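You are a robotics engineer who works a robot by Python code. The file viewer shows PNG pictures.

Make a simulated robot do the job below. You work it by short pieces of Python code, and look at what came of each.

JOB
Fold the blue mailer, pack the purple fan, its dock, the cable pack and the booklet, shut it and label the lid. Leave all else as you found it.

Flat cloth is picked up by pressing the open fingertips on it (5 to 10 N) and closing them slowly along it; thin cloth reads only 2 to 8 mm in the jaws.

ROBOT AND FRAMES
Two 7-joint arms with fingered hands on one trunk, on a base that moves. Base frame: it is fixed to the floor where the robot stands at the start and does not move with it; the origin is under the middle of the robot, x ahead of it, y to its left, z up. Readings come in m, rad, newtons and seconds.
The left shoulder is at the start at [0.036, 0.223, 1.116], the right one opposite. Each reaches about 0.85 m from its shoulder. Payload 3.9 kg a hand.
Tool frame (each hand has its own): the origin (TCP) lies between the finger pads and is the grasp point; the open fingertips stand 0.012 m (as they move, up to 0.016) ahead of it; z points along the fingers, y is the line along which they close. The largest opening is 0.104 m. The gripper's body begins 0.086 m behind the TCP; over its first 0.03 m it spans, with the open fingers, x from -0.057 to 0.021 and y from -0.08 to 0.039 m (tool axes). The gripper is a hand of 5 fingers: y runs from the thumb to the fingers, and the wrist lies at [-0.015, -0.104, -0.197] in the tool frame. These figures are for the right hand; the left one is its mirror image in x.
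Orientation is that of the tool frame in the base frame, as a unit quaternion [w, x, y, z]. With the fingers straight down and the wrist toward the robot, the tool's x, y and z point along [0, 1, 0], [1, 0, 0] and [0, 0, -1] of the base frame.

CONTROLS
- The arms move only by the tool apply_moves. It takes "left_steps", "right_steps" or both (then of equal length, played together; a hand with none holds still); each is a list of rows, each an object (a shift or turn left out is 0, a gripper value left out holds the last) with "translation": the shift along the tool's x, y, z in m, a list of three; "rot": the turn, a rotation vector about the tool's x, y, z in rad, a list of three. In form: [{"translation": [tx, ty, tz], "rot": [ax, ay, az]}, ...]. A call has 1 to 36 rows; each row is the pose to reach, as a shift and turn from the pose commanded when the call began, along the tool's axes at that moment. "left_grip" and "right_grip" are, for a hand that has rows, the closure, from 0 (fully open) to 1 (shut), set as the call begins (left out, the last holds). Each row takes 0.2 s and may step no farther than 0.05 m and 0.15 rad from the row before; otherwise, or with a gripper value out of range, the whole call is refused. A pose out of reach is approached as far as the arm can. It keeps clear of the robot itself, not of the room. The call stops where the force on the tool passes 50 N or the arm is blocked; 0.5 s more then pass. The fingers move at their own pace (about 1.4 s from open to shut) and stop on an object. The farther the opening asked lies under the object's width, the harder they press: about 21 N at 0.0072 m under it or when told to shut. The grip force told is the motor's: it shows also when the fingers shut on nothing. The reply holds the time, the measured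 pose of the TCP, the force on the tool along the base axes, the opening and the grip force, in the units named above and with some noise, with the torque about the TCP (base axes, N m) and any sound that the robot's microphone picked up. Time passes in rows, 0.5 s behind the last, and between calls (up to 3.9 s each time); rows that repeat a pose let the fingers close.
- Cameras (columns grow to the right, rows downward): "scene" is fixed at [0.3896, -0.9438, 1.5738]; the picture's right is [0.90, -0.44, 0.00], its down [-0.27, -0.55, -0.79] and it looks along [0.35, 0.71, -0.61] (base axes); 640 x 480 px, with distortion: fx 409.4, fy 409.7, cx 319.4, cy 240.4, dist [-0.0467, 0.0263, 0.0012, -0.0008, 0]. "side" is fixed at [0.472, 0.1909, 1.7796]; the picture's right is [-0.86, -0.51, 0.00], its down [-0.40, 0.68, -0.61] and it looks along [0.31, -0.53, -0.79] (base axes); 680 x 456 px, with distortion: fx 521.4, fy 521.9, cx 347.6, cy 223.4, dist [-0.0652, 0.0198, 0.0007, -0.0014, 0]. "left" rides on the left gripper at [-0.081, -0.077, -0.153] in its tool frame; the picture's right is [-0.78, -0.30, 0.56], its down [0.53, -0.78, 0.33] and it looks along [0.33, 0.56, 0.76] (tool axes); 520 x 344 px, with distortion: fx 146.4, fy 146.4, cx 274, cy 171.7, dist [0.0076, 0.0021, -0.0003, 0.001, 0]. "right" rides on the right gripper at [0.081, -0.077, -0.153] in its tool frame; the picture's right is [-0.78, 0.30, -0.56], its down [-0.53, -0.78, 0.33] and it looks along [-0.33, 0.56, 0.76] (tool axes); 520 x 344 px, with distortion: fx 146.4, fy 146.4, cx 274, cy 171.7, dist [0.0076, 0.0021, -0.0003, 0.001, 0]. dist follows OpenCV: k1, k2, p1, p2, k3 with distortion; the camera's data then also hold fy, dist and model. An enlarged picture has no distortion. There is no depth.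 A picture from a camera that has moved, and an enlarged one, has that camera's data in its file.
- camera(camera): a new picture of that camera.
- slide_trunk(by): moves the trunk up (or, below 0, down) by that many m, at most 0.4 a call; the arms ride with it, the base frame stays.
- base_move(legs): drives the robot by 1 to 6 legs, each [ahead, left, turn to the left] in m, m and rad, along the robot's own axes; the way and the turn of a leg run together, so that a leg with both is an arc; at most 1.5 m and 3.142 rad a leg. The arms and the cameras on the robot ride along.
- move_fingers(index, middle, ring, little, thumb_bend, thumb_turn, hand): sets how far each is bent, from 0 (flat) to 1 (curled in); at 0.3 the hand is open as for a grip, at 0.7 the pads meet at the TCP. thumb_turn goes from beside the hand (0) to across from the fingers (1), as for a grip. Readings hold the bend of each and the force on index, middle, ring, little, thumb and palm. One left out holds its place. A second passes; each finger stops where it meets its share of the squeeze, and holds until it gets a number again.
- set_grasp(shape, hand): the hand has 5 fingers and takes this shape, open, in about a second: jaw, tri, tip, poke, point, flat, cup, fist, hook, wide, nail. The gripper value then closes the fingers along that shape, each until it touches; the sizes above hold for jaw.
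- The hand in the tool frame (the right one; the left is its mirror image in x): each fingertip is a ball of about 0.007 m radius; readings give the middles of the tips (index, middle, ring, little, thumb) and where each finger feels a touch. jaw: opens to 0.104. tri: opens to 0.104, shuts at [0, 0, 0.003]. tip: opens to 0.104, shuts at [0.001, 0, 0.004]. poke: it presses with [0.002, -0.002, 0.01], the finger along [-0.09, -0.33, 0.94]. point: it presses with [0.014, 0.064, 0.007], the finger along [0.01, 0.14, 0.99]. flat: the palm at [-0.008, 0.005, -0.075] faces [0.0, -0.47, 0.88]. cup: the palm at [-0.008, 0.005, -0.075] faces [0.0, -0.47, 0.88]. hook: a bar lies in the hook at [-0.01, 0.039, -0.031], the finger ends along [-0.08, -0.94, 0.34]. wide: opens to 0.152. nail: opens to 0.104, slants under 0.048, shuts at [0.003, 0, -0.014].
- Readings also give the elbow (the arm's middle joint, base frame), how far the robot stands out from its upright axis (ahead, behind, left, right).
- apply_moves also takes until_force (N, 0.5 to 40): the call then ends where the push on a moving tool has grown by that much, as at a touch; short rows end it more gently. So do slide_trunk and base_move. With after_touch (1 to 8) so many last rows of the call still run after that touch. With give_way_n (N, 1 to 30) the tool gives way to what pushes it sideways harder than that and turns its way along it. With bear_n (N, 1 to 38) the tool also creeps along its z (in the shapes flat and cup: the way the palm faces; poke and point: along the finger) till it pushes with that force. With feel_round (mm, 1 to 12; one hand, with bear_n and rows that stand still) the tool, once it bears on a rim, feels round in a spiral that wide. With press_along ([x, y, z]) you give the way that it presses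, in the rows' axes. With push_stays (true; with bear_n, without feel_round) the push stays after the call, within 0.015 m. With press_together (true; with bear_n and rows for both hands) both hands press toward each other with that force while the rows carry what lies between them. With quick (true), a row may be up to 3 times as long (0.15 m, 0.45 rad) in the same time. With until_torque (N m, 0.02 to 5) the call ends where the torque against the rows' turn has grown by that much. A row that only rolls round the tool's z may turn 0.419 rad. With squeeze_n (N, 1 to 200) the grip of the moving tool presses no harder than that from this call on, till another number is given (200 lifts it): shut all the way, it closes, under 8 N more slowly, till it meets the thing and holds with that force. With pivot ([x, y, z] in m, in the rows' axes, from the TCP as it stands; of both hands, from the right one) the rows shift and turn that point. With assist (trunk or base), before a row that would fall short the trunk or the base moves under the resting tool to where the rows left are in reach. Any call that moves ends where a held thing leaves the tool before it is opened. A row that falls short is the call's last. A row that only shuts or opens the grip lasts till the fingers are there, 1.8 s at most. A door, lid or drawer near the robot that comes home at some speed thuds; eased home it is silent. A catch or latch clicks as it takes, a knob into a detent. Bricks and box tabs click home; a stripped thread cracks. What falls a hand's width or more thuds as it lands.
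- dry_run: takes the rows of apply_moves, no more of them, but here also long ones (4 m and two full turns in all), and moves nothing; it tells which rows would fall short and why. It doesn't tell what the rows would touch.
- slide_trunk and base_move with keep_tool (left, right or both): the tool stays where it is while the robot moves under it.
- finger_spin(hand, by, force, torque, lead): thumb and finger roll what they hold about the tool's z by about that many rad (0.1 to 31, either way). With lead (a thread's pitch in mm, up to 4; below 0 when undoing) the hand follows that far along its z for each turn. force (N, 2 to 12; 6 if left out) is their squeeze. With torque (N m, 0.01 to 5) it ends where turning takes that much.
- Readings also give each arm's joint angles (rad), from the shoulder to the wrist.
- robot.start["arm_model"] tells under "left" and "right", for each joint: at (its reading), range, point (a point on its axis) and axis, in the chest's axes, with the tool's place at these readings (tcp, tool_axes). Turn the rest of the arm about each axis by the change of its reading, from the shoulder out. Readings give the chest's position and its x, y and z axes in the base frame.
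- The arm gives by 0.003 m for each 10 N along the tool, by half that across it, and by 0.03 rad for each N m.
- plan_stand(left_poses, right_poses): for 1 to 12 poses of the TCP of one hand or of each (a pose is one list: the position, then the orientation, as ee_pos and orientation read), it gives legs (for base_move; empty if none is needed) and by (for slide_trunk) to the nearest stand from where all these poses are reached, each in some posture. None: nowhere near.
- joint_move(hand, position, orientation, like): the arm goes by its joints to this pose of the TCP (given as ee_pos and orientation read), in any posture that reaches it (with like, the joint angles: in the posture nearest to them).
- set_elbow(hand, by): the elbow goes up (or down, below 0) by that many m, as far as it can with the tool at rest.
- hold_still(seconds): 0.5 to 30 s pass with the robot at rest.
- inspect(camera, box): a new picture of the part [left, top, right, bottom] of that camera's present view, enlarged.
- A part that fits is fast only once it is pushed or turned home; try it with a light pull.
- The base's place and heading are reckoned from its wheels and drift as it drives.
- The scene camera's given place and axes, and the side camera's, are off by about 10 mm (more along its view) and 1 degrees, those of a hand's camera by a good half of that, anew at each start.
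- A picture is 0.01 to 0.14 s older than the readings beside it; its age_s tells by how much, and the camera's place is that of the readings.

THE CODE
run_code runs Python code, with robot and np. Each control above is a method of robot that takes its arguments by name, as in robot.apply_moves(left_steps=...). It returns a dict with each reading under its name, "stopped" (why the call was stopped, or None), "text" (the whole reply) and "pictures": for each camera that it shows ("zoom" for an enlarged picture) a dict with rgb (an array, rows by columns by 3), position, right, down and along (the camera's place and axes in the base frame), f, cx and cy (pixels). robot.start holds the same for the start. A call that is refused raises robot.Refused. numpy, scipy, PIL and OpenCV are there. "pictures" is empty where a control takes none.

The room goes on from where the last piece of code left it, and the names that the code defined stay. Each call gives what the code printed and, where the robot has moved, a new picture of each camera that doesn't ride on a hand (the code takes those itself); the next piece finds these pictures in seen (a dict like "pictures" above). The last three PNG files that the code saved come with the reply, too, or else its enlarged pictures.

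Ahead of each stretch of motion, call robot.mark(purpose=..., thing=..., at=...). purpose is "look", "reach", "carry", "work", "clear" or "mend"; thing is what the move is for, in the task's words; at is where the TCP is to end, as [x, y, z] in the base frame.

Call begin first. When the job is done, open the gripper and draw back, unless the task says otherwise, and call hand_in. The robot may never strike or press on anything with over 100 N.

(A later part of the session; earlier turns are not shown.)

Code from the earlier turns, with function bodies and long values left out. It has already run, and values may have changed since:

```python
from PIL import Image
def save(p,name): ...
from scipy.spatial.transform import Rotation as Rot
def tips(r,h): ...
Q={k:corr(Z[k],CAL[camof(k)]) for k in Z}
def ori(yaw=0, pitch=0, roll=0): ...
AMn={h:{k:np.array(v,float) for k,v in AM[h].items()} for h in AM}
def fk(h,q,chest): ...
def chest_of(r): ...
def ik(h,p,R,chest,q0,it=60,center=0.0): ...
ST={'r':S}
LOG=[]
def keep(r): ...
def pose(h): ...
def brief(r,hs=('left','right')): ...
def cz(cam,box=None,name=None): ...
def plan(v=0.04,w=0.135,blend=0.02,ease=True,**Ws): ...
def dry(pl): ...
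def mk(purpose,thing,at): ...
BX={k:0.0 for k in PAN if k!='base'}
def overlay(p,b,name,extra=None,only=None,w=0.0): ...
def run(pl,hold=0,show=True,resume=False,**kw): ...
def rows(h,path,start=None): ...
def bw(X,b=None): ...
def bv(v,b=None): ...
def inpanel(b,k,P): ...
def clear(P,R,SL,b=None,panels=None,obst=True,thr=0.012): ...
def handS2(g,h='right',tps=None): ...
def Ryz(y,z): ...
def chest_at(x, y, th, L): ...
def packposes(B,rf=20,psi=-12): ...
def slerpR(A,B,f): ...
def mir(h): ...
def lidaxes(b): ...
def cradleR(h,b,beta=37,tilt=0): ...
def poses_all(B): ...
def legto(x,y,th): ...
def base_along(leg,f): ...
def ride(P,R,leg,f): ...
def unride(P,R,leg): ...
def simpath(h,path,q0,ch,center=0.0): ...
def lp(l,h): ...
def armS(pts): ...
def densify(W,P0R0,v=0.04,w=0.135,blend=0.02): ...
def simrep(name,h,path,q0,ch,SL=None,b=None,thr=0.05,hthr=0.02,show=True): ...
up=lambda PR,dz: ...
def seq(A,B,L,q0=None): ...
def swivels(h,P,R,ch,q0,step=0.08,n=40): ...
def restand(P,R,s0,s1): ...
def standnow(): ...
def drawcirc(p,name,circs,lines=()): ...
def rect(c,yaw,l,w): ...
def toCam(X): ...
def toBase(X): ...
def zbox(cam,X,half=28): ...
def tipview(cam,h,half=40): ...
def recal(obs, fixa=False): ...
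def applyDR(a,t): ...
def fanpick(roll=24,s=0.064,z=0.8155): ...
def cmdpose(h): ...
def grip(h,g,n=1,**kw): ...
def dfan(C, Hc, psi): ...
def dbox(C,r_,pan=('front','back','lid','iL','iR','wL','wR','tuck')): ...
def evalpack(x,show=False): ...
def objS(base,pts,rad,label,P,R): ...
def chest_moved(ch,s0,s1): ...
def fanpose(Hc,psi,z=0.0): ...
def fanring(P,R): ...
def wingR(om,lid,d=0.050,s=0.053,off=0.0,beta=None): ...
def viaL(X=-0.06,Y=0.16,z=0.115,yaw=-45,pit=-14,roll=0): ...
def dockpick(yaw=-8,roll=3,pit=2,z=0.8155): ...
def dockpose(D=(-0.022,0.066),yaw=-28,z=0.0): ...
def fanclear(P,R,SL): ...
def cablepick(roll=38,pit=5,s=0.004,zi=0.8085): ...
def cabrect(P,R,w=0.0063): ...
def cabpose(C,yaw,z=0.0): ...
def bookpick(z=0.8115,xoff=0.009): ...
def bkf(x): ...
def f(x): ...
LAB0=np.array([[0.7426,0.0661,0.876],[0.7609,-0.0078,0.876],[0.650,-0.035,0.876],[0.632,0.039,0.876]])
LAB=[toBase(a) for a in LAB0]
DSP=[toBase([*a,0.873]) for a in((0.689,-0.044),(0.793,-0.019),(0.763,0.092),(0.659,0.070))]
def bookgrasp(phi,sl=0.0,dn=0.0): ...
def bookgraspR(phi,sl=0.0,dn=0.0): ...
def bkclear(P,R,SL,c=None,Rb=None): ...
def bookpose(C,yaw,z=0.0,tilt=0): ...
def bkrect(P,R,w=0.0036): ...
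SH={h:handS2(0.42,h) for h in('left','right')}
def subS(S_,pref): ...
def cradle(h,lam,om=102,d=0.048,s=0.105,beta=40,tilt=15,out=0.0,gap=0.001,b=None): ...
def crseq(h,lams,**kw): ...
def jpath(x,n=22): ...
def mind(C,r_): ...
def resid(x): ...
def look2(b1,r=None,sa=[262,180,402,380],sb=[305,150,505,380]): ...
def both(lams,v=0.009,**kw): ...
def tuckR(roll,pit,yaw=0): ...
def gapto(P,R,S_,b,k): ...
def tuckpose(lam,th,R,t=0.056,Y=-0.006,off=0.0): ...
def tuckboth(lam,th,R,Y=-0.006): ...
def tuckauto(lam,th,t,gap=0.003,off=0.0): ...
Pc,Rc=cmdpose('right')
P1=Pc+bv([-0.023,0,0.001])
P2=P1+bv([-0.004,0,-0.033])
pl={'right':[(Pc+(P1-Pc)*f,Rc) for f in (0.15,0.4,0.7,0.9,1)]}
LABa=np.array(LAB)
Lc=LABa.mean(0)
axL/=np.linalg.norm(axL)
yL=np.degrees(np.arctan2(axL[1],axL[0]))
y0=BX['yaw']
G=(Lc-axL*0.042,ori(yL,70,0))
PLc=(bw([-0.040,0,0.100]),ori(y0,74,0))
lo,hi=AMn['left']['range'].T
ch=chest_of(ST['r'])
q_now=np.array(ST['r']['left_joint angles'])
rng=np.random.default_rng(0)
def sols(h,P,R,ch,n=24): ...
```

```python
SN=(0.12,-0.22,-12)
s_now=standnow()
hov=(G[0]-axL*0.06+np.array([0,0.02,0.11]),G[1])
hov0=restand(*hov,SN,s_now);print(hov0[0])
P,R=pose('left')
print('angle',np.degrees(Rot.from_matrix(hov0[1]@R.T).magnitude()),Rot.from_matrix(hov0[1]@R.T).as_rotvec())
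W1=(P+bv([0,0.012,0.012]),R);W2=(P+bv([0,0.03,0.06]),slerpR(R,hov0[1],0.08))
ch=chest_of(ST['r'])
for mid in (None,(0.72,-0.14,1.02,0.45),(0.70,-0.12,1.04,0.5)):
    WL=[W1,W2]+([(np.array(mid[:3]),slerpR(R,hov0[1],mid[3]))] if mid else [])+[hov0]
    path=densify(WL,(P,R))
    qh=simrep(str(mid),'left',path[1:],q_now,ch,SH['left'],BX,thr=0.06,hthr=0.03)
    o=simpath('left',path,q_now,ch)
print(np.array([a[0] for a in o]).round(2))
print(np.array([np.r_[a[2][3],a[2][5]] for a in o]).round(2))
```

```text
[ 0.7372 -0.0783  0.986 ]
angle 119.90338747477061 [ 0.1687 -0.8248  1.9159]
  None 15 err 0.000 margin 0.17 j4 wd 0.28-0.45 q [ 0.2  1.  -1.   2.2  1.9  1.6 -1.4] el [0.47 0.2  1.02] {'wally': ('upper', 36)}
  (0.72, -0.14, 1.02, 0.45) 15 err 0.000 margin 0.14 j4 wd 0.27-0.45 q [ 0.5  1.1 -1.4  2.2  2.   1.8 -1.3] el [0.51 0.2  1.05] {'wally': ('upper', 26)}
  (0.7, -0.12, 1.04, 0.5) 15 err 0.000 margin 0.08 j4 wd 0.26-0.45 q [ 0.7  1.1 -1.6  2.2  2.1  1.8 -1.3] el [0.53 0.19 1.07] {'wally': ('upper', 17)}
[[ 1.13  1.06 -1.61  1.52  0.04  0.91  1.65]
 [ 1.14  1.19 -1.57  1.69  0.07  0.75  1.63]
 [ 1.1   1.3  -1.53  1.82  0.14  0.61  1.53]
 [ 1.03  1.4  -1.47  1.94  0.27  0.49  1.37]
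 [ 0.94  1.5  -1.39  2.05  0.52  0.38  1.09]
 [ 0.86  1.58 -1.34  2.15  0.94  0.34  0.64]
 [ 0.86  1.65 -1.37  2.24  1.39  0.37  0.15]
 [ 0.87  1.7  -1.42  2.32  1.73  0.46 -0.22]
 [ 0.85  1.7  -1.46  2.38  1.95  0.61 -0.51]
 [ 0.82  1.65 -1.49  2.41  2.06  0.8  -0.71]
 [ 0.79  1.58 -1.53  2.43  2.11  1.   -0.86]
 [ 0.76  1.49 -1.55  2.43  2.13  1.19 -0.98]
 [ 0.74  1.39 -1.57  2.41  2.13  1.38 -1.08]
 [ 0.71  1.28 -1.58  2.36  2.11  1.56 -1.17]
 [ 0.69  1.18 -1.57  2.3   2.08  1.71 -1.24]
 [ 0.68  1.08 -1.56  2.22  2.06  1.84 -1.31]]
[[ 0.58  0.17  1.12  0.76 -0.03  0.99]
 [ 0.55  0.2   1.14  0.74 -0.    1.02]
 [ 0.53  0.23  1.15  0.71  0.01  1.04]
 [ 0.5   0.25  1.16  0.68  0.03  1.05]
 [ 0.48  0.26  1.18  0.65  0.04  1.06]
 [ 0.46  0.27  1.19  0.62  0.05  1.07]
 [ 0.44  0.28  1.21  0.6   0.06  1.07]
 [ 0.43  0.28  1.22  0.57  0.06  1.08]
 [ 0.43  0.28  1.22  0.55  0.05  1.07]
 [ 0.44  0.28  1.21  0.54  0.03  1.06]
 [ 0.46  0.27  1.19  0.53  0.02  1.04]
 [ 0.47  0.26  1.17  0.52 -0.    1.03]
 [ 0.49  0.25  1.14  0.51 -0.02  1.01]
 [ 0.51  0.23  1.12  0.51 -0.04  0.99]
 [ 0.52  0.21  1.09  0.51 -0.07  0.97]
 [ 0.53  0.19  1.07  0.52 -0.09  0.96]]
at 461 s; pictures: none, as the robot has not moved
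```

```python
P,R=pose('left');ch=chest_of(ST['r'])
W1=(P+bv([0,0.010,0.012]),R);W2=(P+bv([0.0,0.025,0.055]),R)
q1=simrep('lift','left',densify([W1,W2],(P,R),v=0.02)[0:],q_now,ch,SH['left'],None,thr=0.1,hthr=0.04)
SC=handS2(1.0,'left');SO=handS2(0.6,'left')
for SN in ((0.12,-0.22,-12),(0.12,-0.26,-12),(0.10,-0.25,-10),(0.10,-0.22,-20.7),(0.08,-0.26,-5)):
    c=chest_at(*SN,0.08);A=restand(*W2,s_now,SN);print(SN,A[0].round(3))
    pre=(G[0]-axL*0.04+[0,0,0.004],G[1])
    mid=(np.array([0.575,-0.04,0.925]),slerpR(A[1],G[1],0.7))
    path=densify([mid,pre,G],A)
    bb=dict(BX,lid=90,tuck=90)
    q2=simrep('swing','left',path[:-2],q1,c,SO,bb,thr=0.1,hthr=0.03)
    q2=simrep('in','left',path[-2:],q2,c,None,bb,thr=0.1,hthr=0.03)
    path=densify([(G[0]-axL*0.03+[0,0,0.06],G[1]),(PLc[0]+[0,0.05,0.05],PLc[1]),PLc],G)
    q3=simrep('carry','left',path,q2,c,SC,bb,thr=0.1,hthr=0.03)
```

```text
lift 4 err 0.000 margin 0.94 j3 wd 0.49-0.51 q [ 1.2  1.  -1.6  1.5  0.   1.   1.7] el [0.58 0.17 1.13] {'disp': ('wj', 44), 'label': ('wj', 49)}
(0.12, -0.22, -12) [ 0.574 -0.14   0.971]
  swing 15 err 0.000 margin 0.29 j4 wd 0.32-0.47 q [ 0.2  1.  -1.1  2.   1.9  1.5 -1.2] el [0.28 0.24 1.  ] {'disp': ('wj', 93), 'label': ('wj', 88), 'wally': ('upper', -10), 'table': ('wj', 96)}
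  in 2 err 0.000 margin 0.47 j6 wd 0.40-0.43 q [ 0.3  0.8 -1.1  1.8  1.9  1.5 -1.1] el [0.3  0.21 0.97] {'table': ('wj', 33), 'wally': ('upper', 77)}
  carry 11 err 0.000 margin 0.48 j6 wd 0.37-0.49 q [ 0.5  0.2 -1.3  1.5  1.7  1.2 -1.3] el [0.35 0.02 0.92] {'table': ('wj', 62), 'wally': ('upper', 75), 'label': ('thumb', 16), 'front': ('thumb', -4), 'lid': ('thumb', -1), 'tuck': ('thumb', -1)}
(0.12, -0.26, -12) [ 0.574 -0.18   0.971]
  swing 15 err 0.000 margin 0.32 j4 wd 0.32-0.47 q [ 0.3  1.1 -1.3  2.   1.9  1.5 -1. ] el [0.3  0.22 1.04] {'disp': ('wj', 95), 'label': ('wj', 82), 'wally': ('upper', 25), 'table': ('wj', 96)}
  in 2 err 0.000 margin 0.38 j6 wd 0.40-0.43 q [ 0.4  1.  -1.3  1.8  2.   1.6 -1. ] el [0.32 0.19 1.01] {'table': ('wj', 33), 'wally': ('upper', 92)}
  carry 11 err 0.000 margin 0.38 j6 wd 0.37-0.47 q [ 0.6  0.4 -1.4  1.6  1.8  1.3 -1.2] el [0.37 0.02 0.94] {'table': ('wj', 62), 'wally': ('upper', 88), 'label': ('thumb', 16), 'front': ('thumb', -4), 'lid': ('thumb', -1), 'tuck': ('thumb', -1)}
(0.1, -0.25, -10) [ 0.551 -0.154  0.971]
  swing 14 err 0.000 margin 0.37 j4 wd 0.34-0.47 q [ 0.2  1.  -1.1  1.9  1.9  1.4 -1.1] el [0.25 0.22 1.01] {'label': ('wj', 93), 'wally': ('upper', 15), 'table': ('wj', 98)}
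  in 2 err 0.000 margin 0.56 j6 wd 0.42-0.45 q [ 0.3  0.8 -1.   1.7  1.9  1.4 -1.1] el [0.27 0.19 0.98] {'table': ('wj', 33), 'wally': ('upper', 94)}
  carry 11 err 0.000 margin 0.55 j4 wd 0.38-0.49 q [ 0.5  0.3 -1.3  1.5  1.7  1.2 -1.2] el [0.33 0.01 0.92] {'table': ('wj', 62), 'wally': ('upper', 92), 'label': ('thumb', 16), 'front': ('thumb', -4), 'lid': ('thumb', -1), 'tuck': ('thumb', -1)}
(0.1, -0.22, -20.7) [ 0.561 -0.21   0.971]
  swing 16 err 0.000 margin 0.26 j6 wd 0.31-0.47 q [ 0.4  1.1 -1.5  2.   2.   1.7 -1. ] el [0.36 0.23 1.05] {'disp': ('wj', 92), 'label': ('wj', 81), 'wally': ('upper', 12), 'table': ('wj', 95)}
  in 2 err 0.000 margin 0.18 j6 wd 0.40-0.43 q [ 0.5  1.  -1.4  1.8  2.1  1.8 -1. ] el [0.37 0.2  1.03] {'table': ('wj', 33), 'wally': ('upper', 85)}
  carry 11 err 0.000 margin 0.18 j6 wd 0.36-0.48 q [ 0.7  0.4 -1.5  1.6  1.9  1.5 -1.2] el [0.42 0.02 0.95] {'table': ('wj', 62), 'wally': ('upper', 82), 'label': ('thumb', 16), 'front': ('thumb', -4), 'lid': ('thumb', -1), 'tuck': ('thumb', -1)}
(0.08, -0.26, -5) [ 0.521 -0.125  0.971]
  swing 14 err 0.000 margin 0.46 j4 wd 0.36-0.47 q [ 0.1  0.8 -0.7  1.8  1.7  1.  -1.1] el [0.16 0.18 0.95] {'wally': ('upper', 25), 'table': ('wj', 97)}
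  in 2 err 0.000 margin 0.79 j4 wd 0.44-0.47 q [ 0.2  0.6 -0.7  1.6  1.7  1.  -1.1] el [0.2  0.13 0.93] {'table': ('wj', 33)}
  carry 11 err 0.000 margin 0.56 j2 wd 0.41-0.51 q [ 0.4  0.2 -1.   1.4  1.4  0.9 -1.1] el [ 0.26 -0.01  0.9 ] {'table': ('wj', 62), 'label': ('thumb', 16), 'front': ('thumb', -4), 'lid': ('thumb', -1), 'tuck': ('thumb', -1)}
at 461 s; pictures: none, as the robot has not moved
```

```python
Pc,Rc=cmdpose('right');Pl,Rl=cmdpose('left');print(Pl,pose('left')[0])
P,R=pose('left')
Lp=[(P+bv([0,0.003,0.004]),R),(P+bv([0,0.010,0.014]),R),(P+bv([0,0.017,0.028]),R),(P+bv([0,0.022,0.042]),R),(P+bv([0,0.025,0.052]),R)]+[W2]*3
Rp=[(Pc+bv(d),Rc) for d in ([0.001,0,-0.0005],[0.0015,0,-0.002],[0.0005,0,-0.006],[-0.001,0,-0.011],[-0.003,0,-0.016],[-0.004,0,-0.021],[-0.005,0,-0.024],[-0.0055,0,-0.026])]
mk('work','blue mailer (shut the lid)',Rp[-1][0])
r=run({'left':Lp,'right':Rp})
look2(dict(BX,lid=86,tuck=91))
print((inpanel(BX,'base',tips(ST['r'],'right'))*1000).round(1))
```

```text
[ 0.688  -0.2524  0.9117] [ 0.687  -0.2542  0.9159]
t 463.0 stopped: None
  left pos [0.6914, -0.2296, 0.9718] F [-0.1, -0.5, -0.7] T [0.04, -0.03, 0.01] w 0.0604 g 0.1 ff [0.0, 0.0, 0.0, 0.1, 0.0, 0.0] q [1.19, 1.06, -1.62, 1.49, 0.0, 1.0, 1.76]
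  right pos [0.5882, -0.337, 0.8899] F [0.1, 0.9, 3.2] T [-0.1, -0.15, 0.02] w 0.059 g 0.1 ff [0.0, 0.0, 3.5, 0.0, 0.1, 0.1] q [0.51, 0.48, -1.26, 2.24, -0.3, -1.25, 1.4]
   right_touch [None, None, [-0.0308, 0.0399, 0.0076], None, None]
   left joints allow a turn about the tool's z of [5.411, -1.047]
   right joints allow a turn about the tool's z of [1.222, -3.84]
  err left [-2.   0.4  0.9] mm [ 0.5 -0.2  0.2] deg
  err right [-0.9  0.5  1.3] mm [-0.4 -0.2  0. ] deg
[[ -38.1    0.1  102. ]
 [ -36.2  -15.7   96. ]
 [ -33.1  -32.2   95. ]
 [ -34.2  -50.6  101.6]
 [-106.2   -5.6   70.3]]
at 463 s; pictures: scene, side, a.png, b.png, lr.png
```

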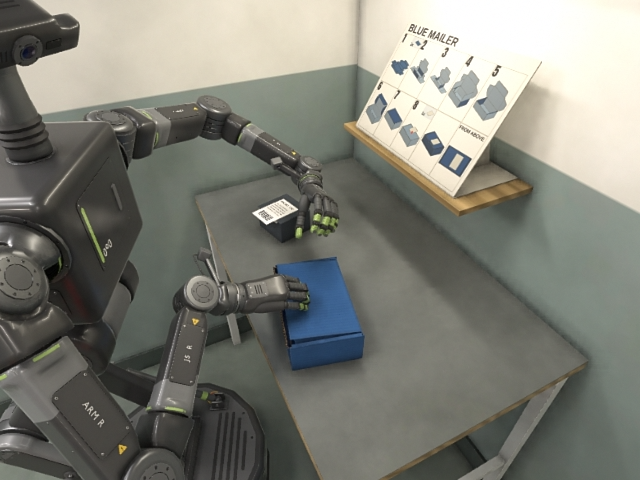

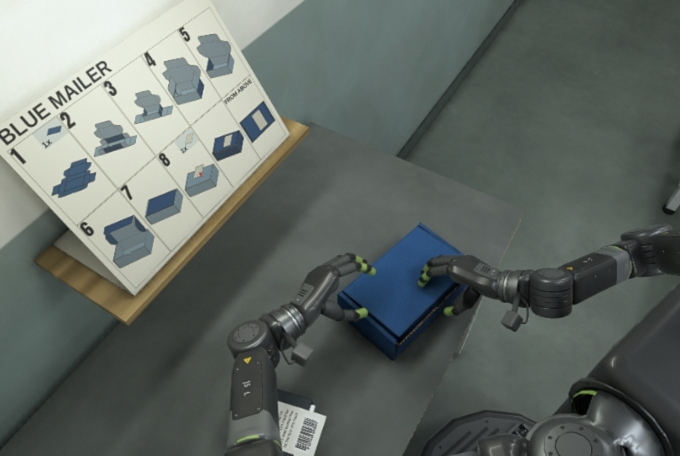

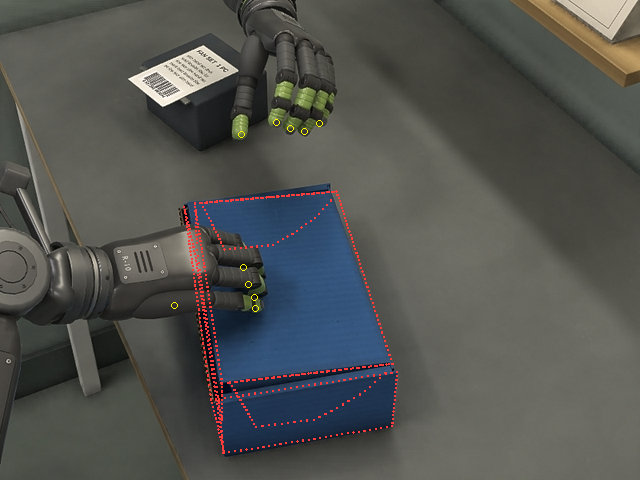

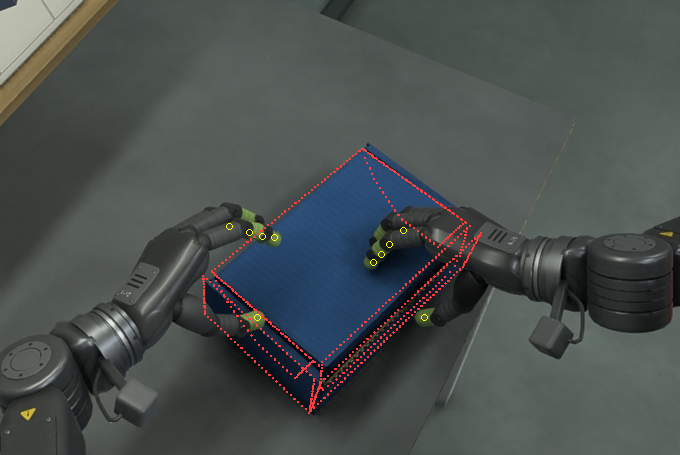

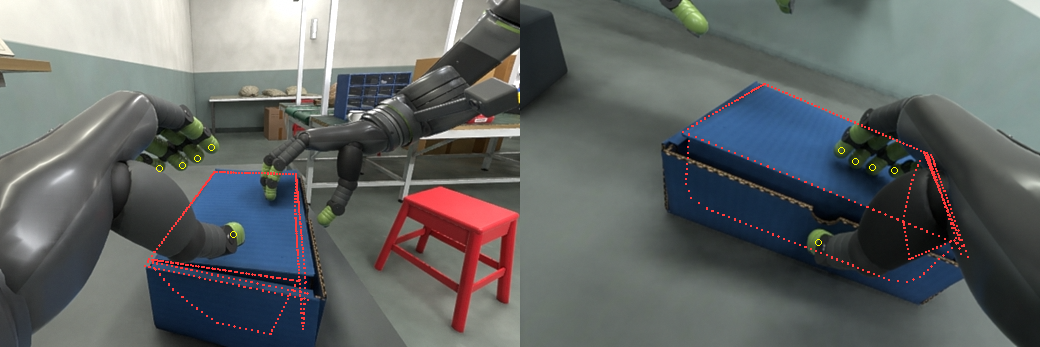

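```python
Pc,Rc=cmdpose('right')
mk('work','blue mailer (press the lid home)',Pc+[0,0,-0.01])
st=rows('right',[(Pc+[0,0,-0.002],Rc),(Pc+[0,0,-0.004],Rc)]+[(Pc+[0,0,-0.005],Rc)]*6)
r=keep(robot.apply_moves(right_steps=st,bear_n=9,press_along=(Rc.T@np.array([0,0,-1.])).tolist(),push_stays=True));brief(r)
print((inpanel(BX,'base',tips(ST['r'],'right'))*1000).round(1))
Q['r2']=cz('right',[120,60,460,320],'r2.png')
Q['l2']=cz('left',[130,150,360,344],'l2.png')
Q['a2']=cz('scene',[265,245,375,380],'a2.png')
```

```text
t 465.0 stopped: None
  left pos [0.691, -0.2298, 0.9718] F [-0.4, -0.3, -0.6] T [-0.02, -0.01, 0.02] w 0.0604 g 0.1 ff [0.0, 0.0, 0.0, 0.0, 0.1, 0.1] q [1.19, 1.05, -1.62, 1.49, 0.0, 1.01, 1.76]
  right pos [0.5894, -0.3384, 0.8792] F [-1.5, -1.9, 6.7] T [-0.28, -0.23, -0.09] w 0.0593 g 0.0 ff [0.0, 0.0, 7.1, 0.1, 0.0, 0.1] q [0.48, 0.48, -1.26, 2.21, -0.34, -1.22, 1.41]
   left_mean force [-0.08, 0.02, 0.0]
   right_mean force [-0.28, -0.16, 4.39]
   right_still pressing with 9
   right_touch [None, None, [-0.0311, 0.0395, 0.0077], None, None]
   right joints allow a turn about the tool's z of [1.222, -3.84]
[[ -36.6   -1.1   91.6]
 [ -34.8  -16.9   85.5]
 [ -32.4  -33.4   84.5]
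 [ -33.   -51.8   91.1]
 [-104.6   -6.5   59.3]]
at 465 s; pictures: scene, side, r2.png, l2.png, a2.png
```

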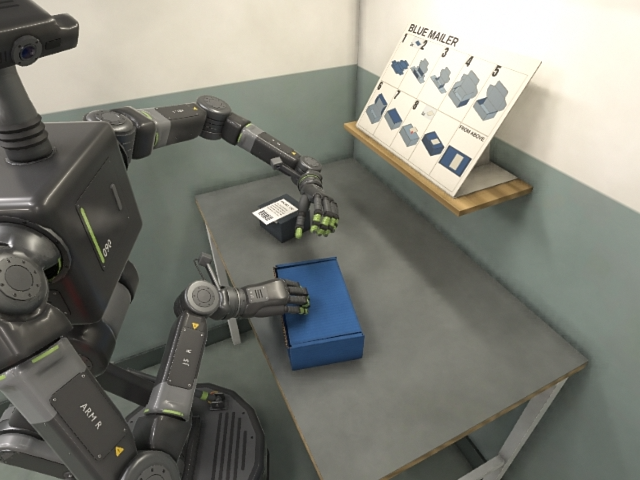

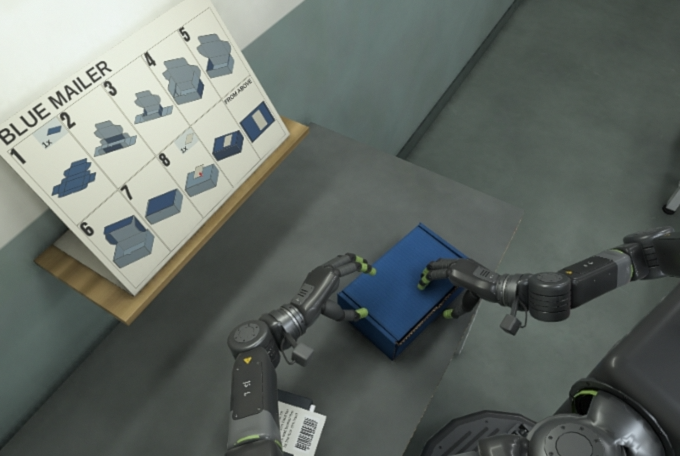

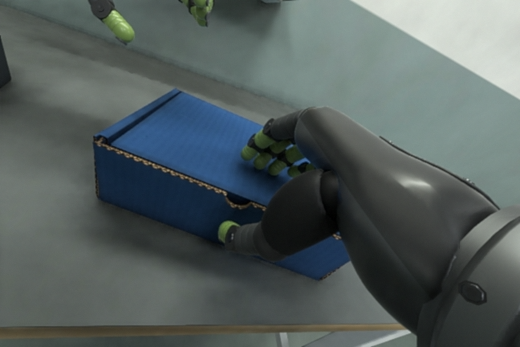

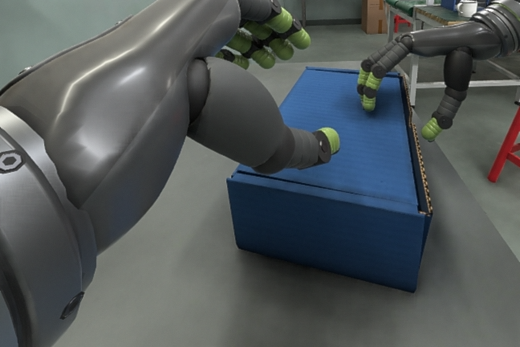

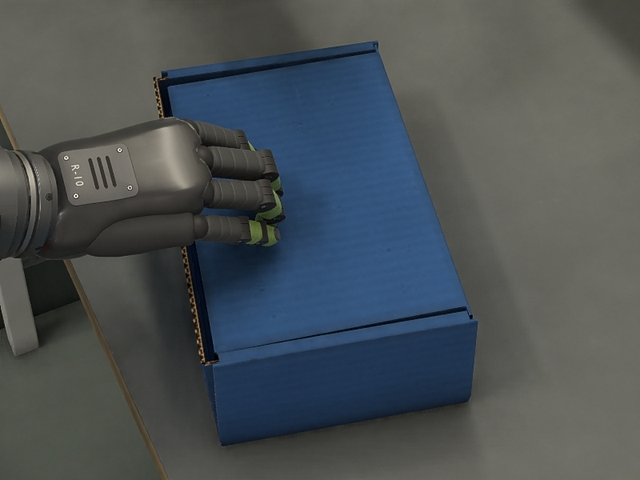

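```python
vis=sorted({tuple(np.round(l['robot x, y, heading'],2)) for l in LOG});print([tuple(float(a) for a in v) for v in vis])
print({k:v for k,v in ST['r'].items() if 'stands' in k or 'out' in k})
BX.update(lid=90,tuck=90)
q1=np.array(ST['r']['left_joint angles']);W2=pose('left');s_now=standnow()
bb=dict(BX)
for SN in ((0.09,-0.28,-8),(0.09,-0.26,-8),(0.08,-0.27,-12),(0.07,-0.25,-10)):
    c=chest_at(*SN,0.08);A=restand(*W2,s_now,SN);print(SN,A[0].round(3))
    pre=(G[0]-axL*0.04+[0,0,0.004],G[1])
    for m in ((0.575,-0.04,0.925,0.7),(0.575,-0.09,0.905,0.65),(0.58,-0.11,0.91,0.6)):
        mid=(np.array(m[:3]),slerpR(A[1],G[1],m[3]))
        path=densify([mid,pre],A)
        q2=simrep('swing','left',path,q1,c,SO,bb,thr=0.1,hthr=0.04)
    q2=simrep('in','left',densify([G],pre),q2,c,None,bb,thr=0.1,hthr=0.03)
    path=densify([(G[0]-axL*0.03+[0,0,0.06],G[1]),(PLc[0]+[0,0.05,0.05],PLc[1]),PLc],G)
    q3=simrep('carry','left',path,q2,c,None,bb,thr=0.1,hthr=0.03)
```

```text
[(0.07, -0.41, 0.01), (0.08, -0.44, 0.22), (0.1, -0.44, 0.05), (0.1, -0.43, 0.05), (0.23, -0.24, -0.36), (0.29, -0.17, -0.5)]
{"right joints allow a turn about the tool's z of": [1.222, -3.84], 'stands out': [0.51, 0.357, 0.564, 0.426]}
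(0.09, -0.28, -8) [ 0.535 -0.169  0.972]
  swing 15 err 0.000 margin 0.43 j4 wd 0.35-0.47 q [ 0.3  0.9 -1.1  1.8  1.9  1.4 -1.1] el [0.24 0.18 0.99] {'wally': ('upper', 40), 'table': ('wj', 69), 'label': ('f1', 22)}
  swing 15 err 0.000 margin 0.46 j4 wd 0.36-0.47 q [ 0.   0.7 -0.6  1.8  1.7  1.2 -1.1] el [0.18 0.15 0.95] {'wally': ('upper', 51), 'label': ('f1', 22), 'table': ('wj', 69)}
  swing 15 err 0.000 margin 0.47 j4 wd 0.36-0.47 q [-0.1  0.6 -0.4  1.8  1.5  1.  -1.1] el [0.15 0.12 0.92] {'label': ('f1', 22), 'wally': ('upper', 56), 'table': ('wj', 69)}
  in 2 err 0.000 margin 0.81 j4 wd 0.45-0.46 q [ 0.   0.6 -0.4  1.6  1.5  0.9 -1.1] el [0.18 0.11 0.92] {'table': ('wj', 33)}
  carry 11 err 0.000 margin 0.59 j4 wd 0.39-0.49 q [ 0.3  0.2 -0.9  1.5  1.3  0.8 -1.1] el [ 0.24 -0.02  0.89] {'table': ('wj', 62)}
(0.09, -0.26, -8) [ 0.535 -0.149  0.972]
  swing 15 err 0.000 margin 0.41 j4 wd 0.35-0.47 q [ 0.2  0.8 -0.9  1.8  1.8  1.4 -1.1] el [0.23 0.18 0.97] {'wally': ('upper', 23), 'table': ('wj', 69), 'label': ('f1', 22)}
  swing 15 err 0.000 margin 0.45 j4 wd 0.36-0.47 q [-0.1  0.6 -0.5  1.8  1.5  1.  -1.2] el [0.15 0.13 0.92] {'wally': ('upper', 36), 'label': ('f1', 22), 'table': ('wj', 69)}
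  swing 15 err 0.000 margin 0.33 j2 wd 0.36-0.47 q [-0.2 -0.1  0.2  1.8  0.5  0.4 -0.6] el [ 0.1  -0.05  0.87] {'wally': ('upper', 40), 'label': ('f1', 22), 'table': ('wj', 69)}
  in 2 err 0.000 margin 0.35 j2 wd 0.45-0.46 q [-0.  -0.   0.2  1.6  0.6  0.4 -0.6] el [ 0.13 -0.05  0.87] {'table': ('wj', 33)}
  carry 11 err 0.000 margin 0.21 j2 wd 0.39-0.49 q [ 0.1 -0.2 -0.4  1.5  0.4  0.5 -0.7] el [ 0.16 -0.11  0.88] {'table': ('wj', 62)}
(0.08, -0.27, -12) [ 0.532 -0.19   0.972]
  swing 16 err 0.000 margin 0.42 j4 wd 0.35-0.47 q [ 0.4  1.  -1.2  1.8  1.9  1.5 -1. ] el [0.27 0.18 1.01] {'label': ('f1', 22), 'wally': ('upper', 37), 'table': ('wj', 69)}
  swing 16 err 0.000 margin 0.45 j4 wd 0.36-0.47 q [ 0.1  0.9 -0.8  1.8  1.8  1.4 -1.1] el [0.23 0.18 0.98] {'label': ('f1', 22), 'wally': ('upper', 47), 'table': ('wj', 69)}
  swing 16 err 0.000 margin 0.46 j4 wd 0.36-0.47 q [ 0.   0.8 -0.7  1.8  1.7  1.3 -1.1] el [0.2  0.16 0.96] {'label': ('f1', 22), 'wally': ('upper', 51), 'table': ('wj', 69)}
  in 2 err 0.000 margin 0.78 j6 wd 0.44-0.46 q [ 0.1  0.8 -0.7  1.7  1.8  1.2 -1.1] el [0.22 0.16 0.96] {'table': ('wj', 33)}
  carry 11 err 0.000 margin 0.57 j4 wd 0.39-0.48 q [ 0.4  0.3 -1.   1.5  1.5  1.  -1.2] el [ 0.28 -0.    0.9 ] {'table': ('wj', 62)}
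(0.07, -0.25, -10) [ 0.519 -0.154  0.972]
  swing 16 err 0.000 margin 0.44 j4 wd 0.35-0.47 q [ 0.2  0.8 -0.9  1.7  1.8  1.3 -1.1] el [0.22 0.18 0.96] {'wally': ('upper', 19), 'table': ('wj', 69), 'label': ('f1', 22)}
  swing 16 err 0.000 margin 0.48 j4 wd 0.37-0.47 q [-0.1  0.5 -0.4  1.7  1.5  1.  -1.2] el [0.15 0.12 0.91] {'wally': ('upper', 31), 'label': ('f1', 22), 'table': ('wj', 69)}
  swing 16 err 0.000 margin 0.28 j2 wd 0.37-0.47 q [-0.1 -0.1  0.2  1.7  0.4  0.4 -0.6] el [ 0.1  -0.06  0.87] {'wally': ('upper', 37), 'table': ('wj', 69), 'label': ('f1', 22)}
  in 2 err 0.000 margin 0.30 j2 wd 0.45-0.47 q [ 0.  -0.1  0.3  1.6  0.4  0.4 -0.5] el [ 0.13 -0.05  0.87] {'table': ('wj', 33)}
  carry 11 err 0.000 margin 0.17 j2 wd 0.40-0.50 q [ 0.1 -0.2 -0.3  1.4  0.3  0.5 -0.6] el [ 0.15 -0.12  0.88] {'table': ('wj', 62)}
at 465 s; pictures: none, as the robot has not moved
```

```python
SN=(0.09,-0.28,-8)
RW=(np.array([0.585,-0.49,0.975]),ori(30,20,0))
RW0=restand(*RW,SN,standnow());print(RW0[0])
P,R=pose('right')
mk('clear','blue mailer lid',RW0[0])
Rp=[(P+bv([0,0,dz]),R) for dz in (0.002,0.007,0.015,0.026,0.036)]
r=run({'right':Rp})
Q['r2']=cz('right',[120,60,460,320],'r2.png')
Q['l2']=cz('left',[130,150,360,344],'l2.png')
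Q['a2']=cz('scene',[265,245,375,380],'a2.png')
```

```text
[ 0.6688 -0.5542  0.975 ]
t 466.8 stopped: None
  left pos [0.6917, -0.2298, 0.9716] F [-0.2, 0.7, 0.4] T [-0.01, 0.0, 0.04] w 0.0604 g 0.1 ff [0.0, 0.1, 0.0, 0.0, 0.1, 0.0] q [1.19, 1.05, -1.62, 1.49, 0.0, 1.01, 1.76]
  right pos [0.5881, -0.3366, 0.9144] F [0.1, 0.1, 0.7] T [0.02, 0.01, -0.03] w 0.0592 g 0.0 ff [0.0, 0.0, 0.0, 0.0, 0.0, 0.0] q [0.52, 0.46, -1.22, 2.29, -0.26, -1.32, 1.34]
   right joints allow a turn about the tool's z of [1.047, -3.665]
  err right [-1.3  1.8 -0.8] mm [-0.1  0.1 -0.1] deg
at 467 s; pictures: scene, side, r2.png, l2.png, a2.png
```

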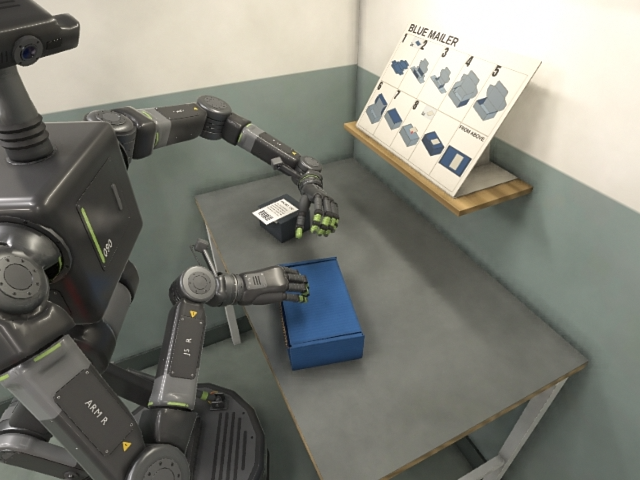

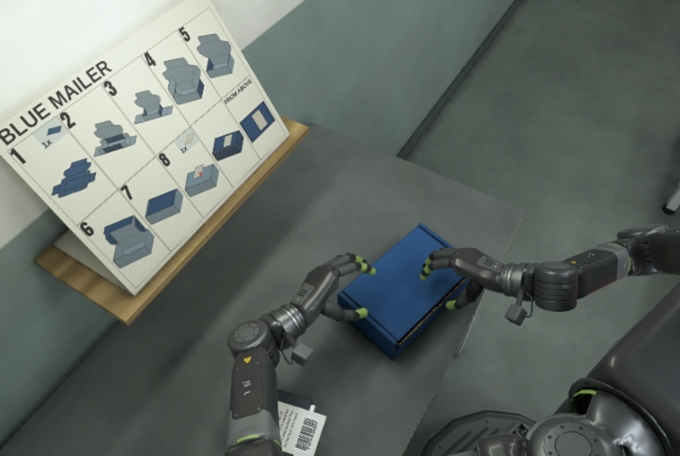

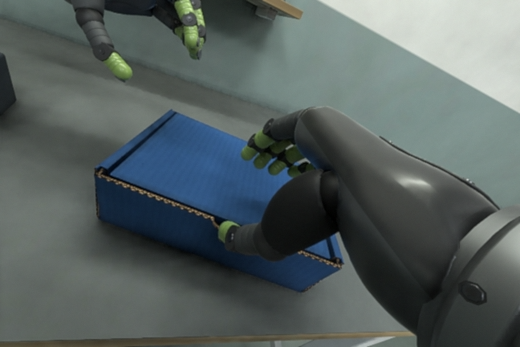

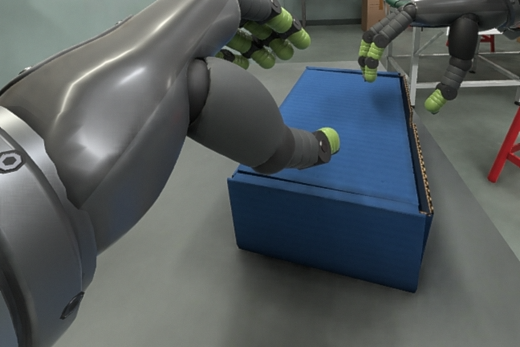

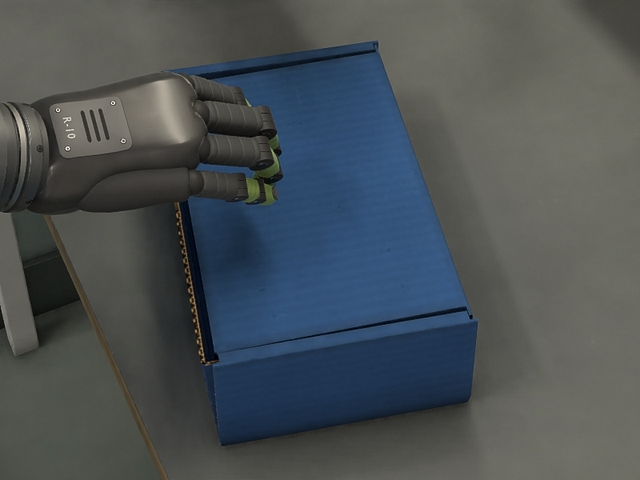

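```python
P,R=pose('right');ch=chest_of(ST['r'])
WR=[(P+bv([0.005,-0.03,0.04]),slerpR(R,RW0[1],0.15)),RW0]
qr=simrep('right','right',densify(WR,(P,R)),ST['r']['right_joint angles'],ch,SH['right'],BX,thr=0.08,hthr=0.03)
c=chest_at(*SN,0.08)
for nm,PR in (('far',(bw([0.035,0,0.086]),ori(y0+50,12,0))),('near',(bw([-0.04,0,0.086]),ori(y0+50,12,0)))):
    simrep(nm,'right',densify([up(PR,0.04),PR],RW),qr,c,None,BX,thr=0.08)
pl=plan(right=WR);dry(pl)
```

```text
right 7 err 0.000 margin 0.15 j4 wd 0.28-0.39 q [ 1.1  1.  -1.2  1.9  1.  -0.6  0.4] el [ 0.24 -0.75  1.12] {}
  far 6 err 0.000 margin 0.65 j4 wd 0.41-0.53 q [ 1.2  0.4 -1.3  1.3  1.  -0.7  0.2] el [ 0.35 -0.64  1.08] {}
  near 5 err 0.000 margin 0.60 j4 wd 0.40-0.46 q [ 1.1  0.5 -1.3  1.6  0.8 -0.8  0.5] el [ 0.32 -0.67  1.06] {}
8 rows: every row is in reach
right fingertips at the last pose, as now bent (base frame): [[0.702, -0.537, 0.983], [0.707, -0.554, 0.983], [0.712, -0.569, 0.987], [0.714, -0.585, 0.999], [0.636, -0.564, 0.959]]
at 467 s; pictures: scene, side
```

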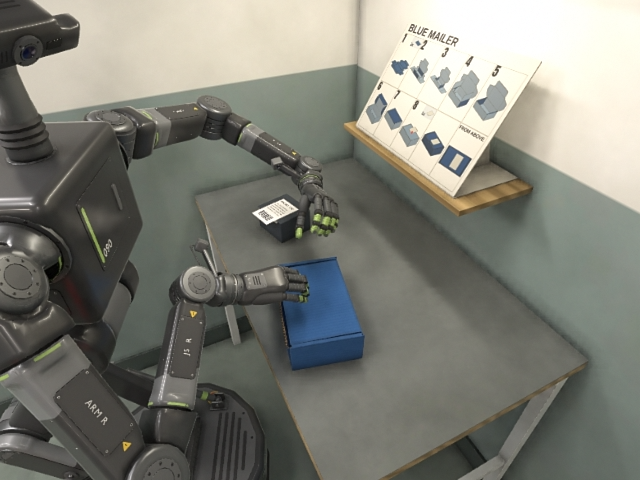

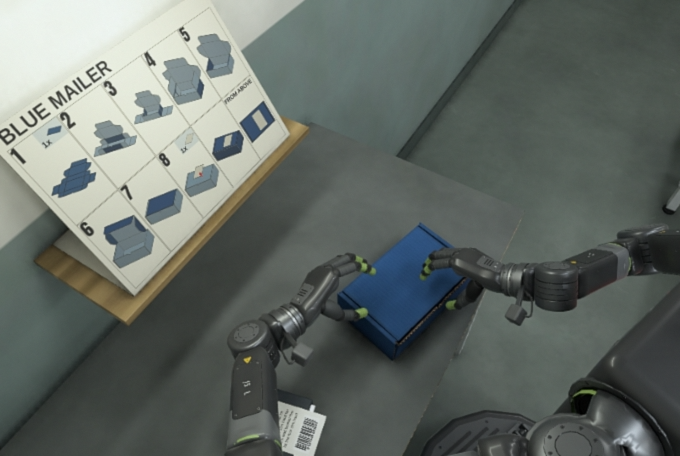

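```python
r=run(pl,right_grip=0.8)
leg=legto(*SN);print(leg)
ch=chest_of(ST['r'])
for f in (0,0.25,0.5,0.75,1):
    out=[]
    for h in('left','right'):
        P,R=ride(*pose(h),leg,f);pts=fk(h,np.array(ST['r'][h+'_joint angles']),ch)[2];pts=np.array([ride(p,np.eye(3),leg,f)[0] for p in pts])
        out+=[h,P.round(2),clear(P,R,SH[h],BX,thr=0.05),clear(np.zeros(3),np.eye(3),armS(pts),BX,thr=0.08)]
    print(f,*out)
Q['a2']=cz('scene',[265,245,375,380]);overlay(Q['a2'],BX,'a2.png',only=['lid','front','oR','oL'])
Q['b2']=cz('side',[325,215,485,365]);overlay(Q['b2'],BX,'b2.png',only=['lid','front','oR','oL'])
```

```text
t 469.6 stopped: None
  left pos [0.6912, -0.2308, 0.9715] F [0.6, -0.3, -0.4] T [-0.02, 0.0, 0.02] w 0.0604 g 0.2 ff [0.0, 0.1, 0.0, 0.0, 0.0, 0.1] q [1.19, 1.06, -1.61, 1.49, 0.0, 1.01, 1.76]
  right pos [0.6704, -0.5558, 0.9718] F [-0.8, 0.1, -0.3] T [-0.01, 0.0, -0.01] w 0.0208 g 0.0 ff [0.1, 0.0, 0.0, 0.0, 0.0, 0.1] q [1.11, 0.96, -1.21, 1.92, 0.99, -0.66, 0.38]
   right joints allow a turn about the tool's z of [2.618, -3.142]
  err right [ 1.6 -1.6 -3.2] mm [0.1 0.3 0.4] deg
[-0.12817332826809893, -0.07352134719934364, 0.22137365984045362]
0 left [ 0.69 -0.23  0.97] [] [] right [ 0.67 -0.56  0.97] [] []
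0.25 left [ 0.65 -0.21  0.97] [] [] right [ 0.65 -0.54  0.97] [] []
0.5 left [ 0.62 -0.2   0.97] [] [] right [ 0.63 -0.52  0.97] [] []
0.75 left [ 0.58 -0.18  0.97] [] [] right [ 0.61 -0.51  0.97] [] []
1 left [ 0.54 -0.17  0.97] [] [] right [ 0.59 -0.49  0.97] [] []
at 470 s; pictures: scene, side, a2.png, b2.png
```

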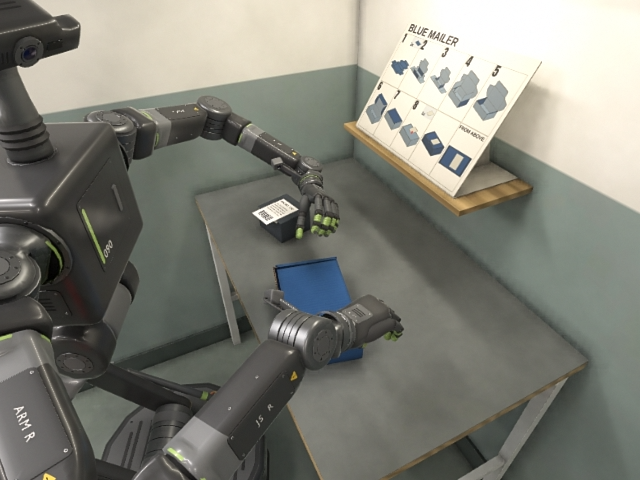

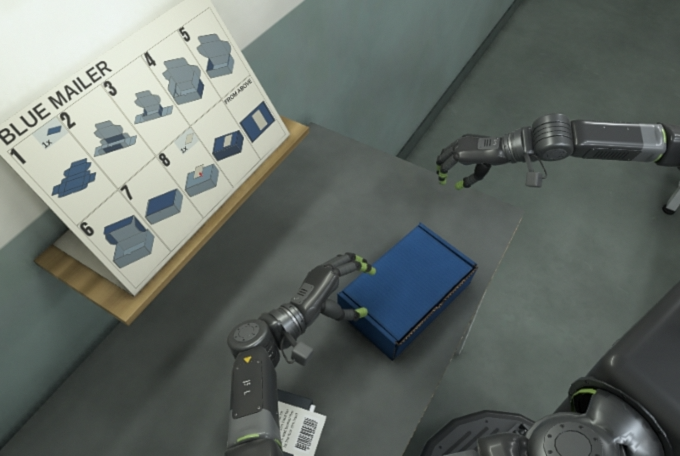

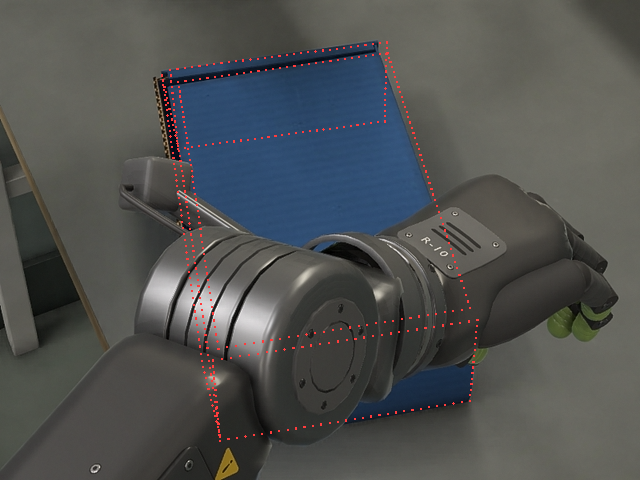

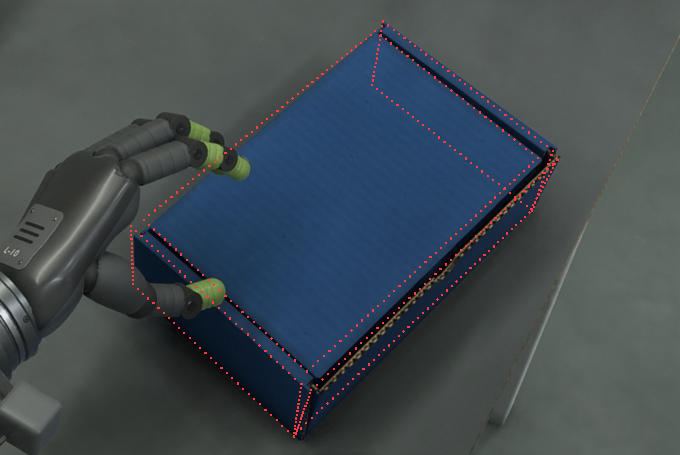

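```python
mk('reach','label',G[0])
r=keep(robot.base_move(legs=[leg]));brief(r);print(r['robot x, y, heading'])
ims=[]
for cam,h in (('side','left'),('scene','left'),('side','right'),('scene','right')):
    p,im=tipview(cam,h);Q[cam+h]=p;ims.append(im)
def tile(ims,name,n=2):
    W=max(i.width for i in ims);Hh=max(i.height for i in ims);o=Image.new('RGB',(W*n,Hh*((len(ims)+n-1)//n)))
    for k,i in enumerate(ims): o.paste(i,((k%n)*W,(k//n)*Hh))
    o.save(name);print(W,Hh)
tile(ims,'tv.png')
```

```text
t 471.6 stopped: None
  left pos [0.5351, -0.1755, 0.9713] F [0.3, -1.0, -0.5] T [0.02, -0.03, 0.01] w 0.0604 g 0.1 ff [0.0, 0.0, 0.0, 0.0, 0.0, 0.0] q [1.19, 1.06, -1.61, 1.49, 0.0, 1.01, 1.76]
  right pos [0.5819, -0.4988, 0.9714] F [0.4, 0.0, 0.2] T [-0.02, 0.02, 0.0] w 0.0211 g 0.1 ff [0.1, 0.0, 0.0, 0.0, 0.0, 0.1] q [1.11, 0.96, -1.21, 1.92, 0.99, -0.66, 0.38]
[0.0883, -0.2782, -0.15]
side left [[404.0, 188.0], [356.0, 184.0], [308.0, 175.0], [241.0, 170.0], [389.0, 441.0]] mm/px 0.29
scene left [[298.0, 231.0], [334.0, 240.0], [372.0, 244.0], [408.0, 218.0], [212.0, 272.0]] mm/px 0.38
side right [[321.0, 278.0], [320.0, 244.0], [317.0, 201.0], [322.0, 148.0], [412.0, 287.0]] mm/px 0.35
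scene right [[284.0, 196.0], [325.0, 225.0], [368.0, 239.0], [408.0, 240.0], [234.0, 305.0]] mm/px 0.31
680 480
at 472 s; pictures: scene, side, tv.png
```

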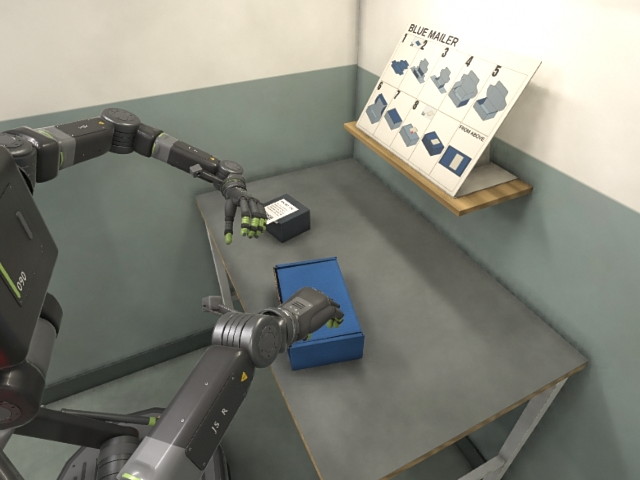

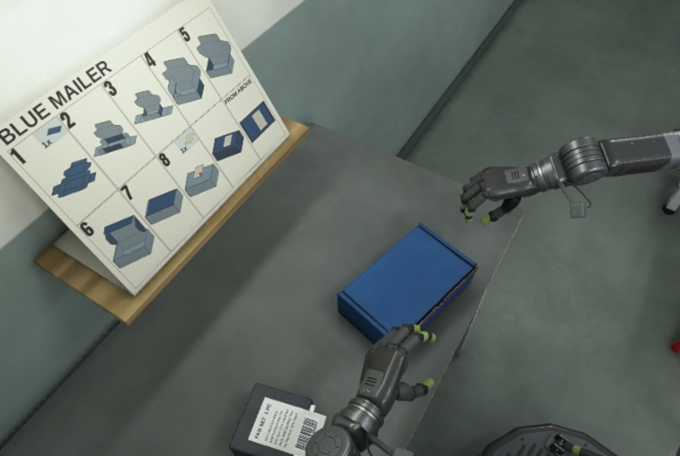

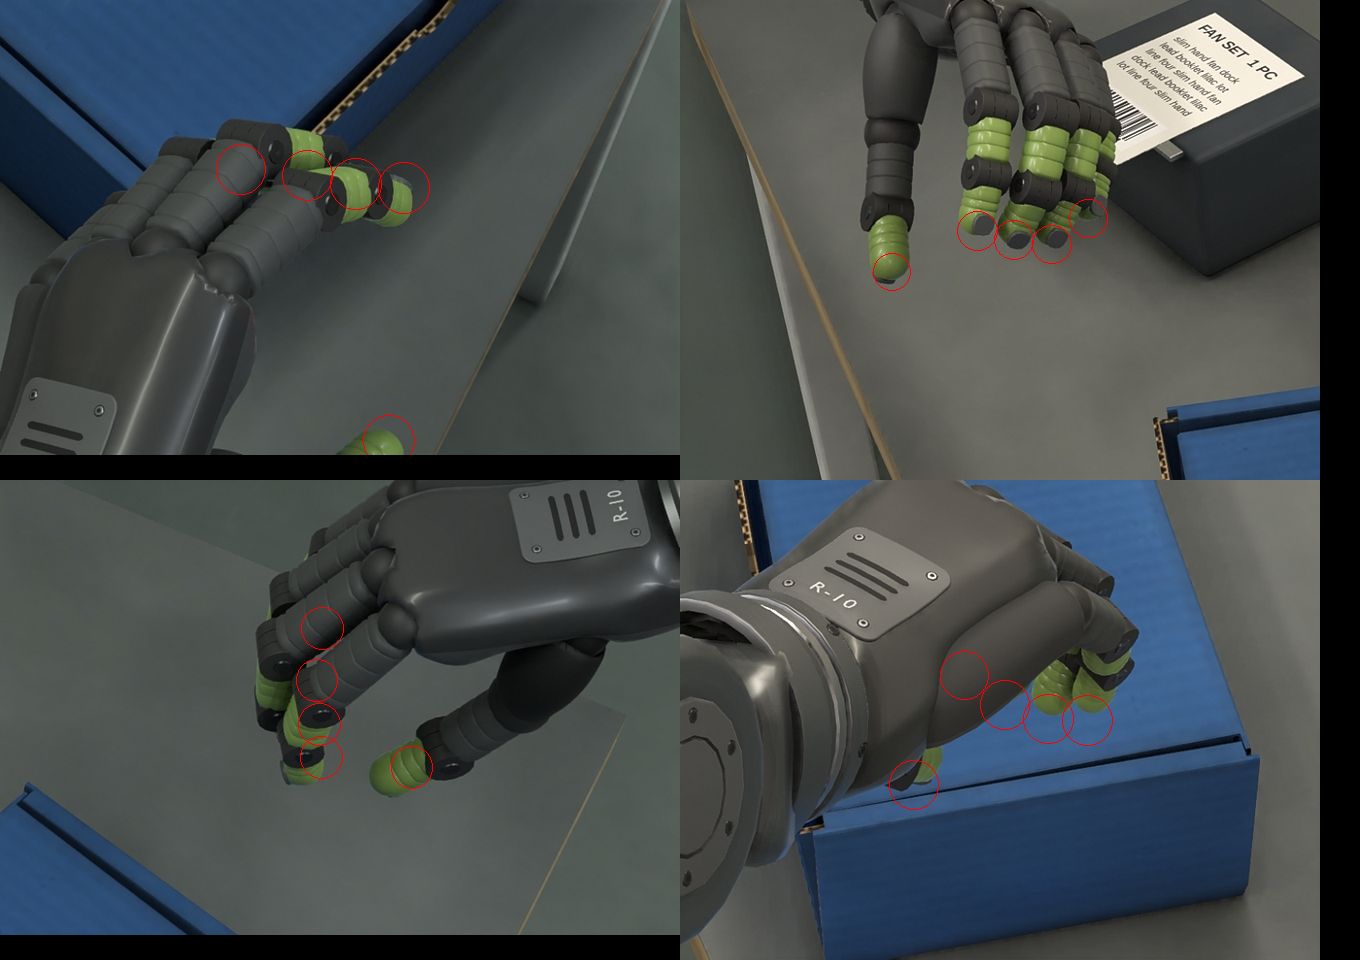

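```python
tl=tips(ST['r'],'left');tr=tips(ST['r'],'right')
obs=[('sideleft',tl[0],388,203),('sideleft',tl[4],380,455),('sceneleft',tl[4],210,260),('sceneleft',tl[0],296,219),('sceneleft',tl[1],334,229),
     ('sideright',tr[4],392,294),('sideright',tr[0],302,283),('sceneright',tr[3],411,214),('sceneright',tr[2],370,213)]
a,t=recal(obs);applyDR(a,t)
LAB=[toBase(x) for x in LAB0];LABa=np.array(LAB);print(LABa.round(4))
Q['b3']=cz('side',[220,370,340,456]);drawcirc(Q['b3'],'b3.png',[],[LABa])
Q['a3']=cz('scene',[245,185,325,245]);drawcirc(Q['a3'],'a3.png',[],[LABa])
Q['b2']=cz('side',[325,215,485,365]);save(Q['b2'],'b2.png')
```

```text
shift at [ 0.56 -0.33  0.  ] [-2.96 -6.96 -0.65] res [ 0.3  0.2 -1.1  0.7  0.2  1.1  0.1  0.4 -0.5 -0.  -0.2  0.3 -0.5  1.1  0.2  0.7  0.7  0.9 -0.1]
DR {'t': array([-0.0019, -0.0082,  0.    ]), 'a': np.float64(0.5978664464740392)} box 0.6568 -0.3569 -15.37
[[ 0.74    0.0656  0.876 ]
 [ 0.7591 -0.0081  0.876 ]
 [ 0.6485 -0.0364  0.876 ]
 [ 0.6297  0.0374  0.876 ]]
at 472 s; pictures: b3.png, a3.png, b2.png
```

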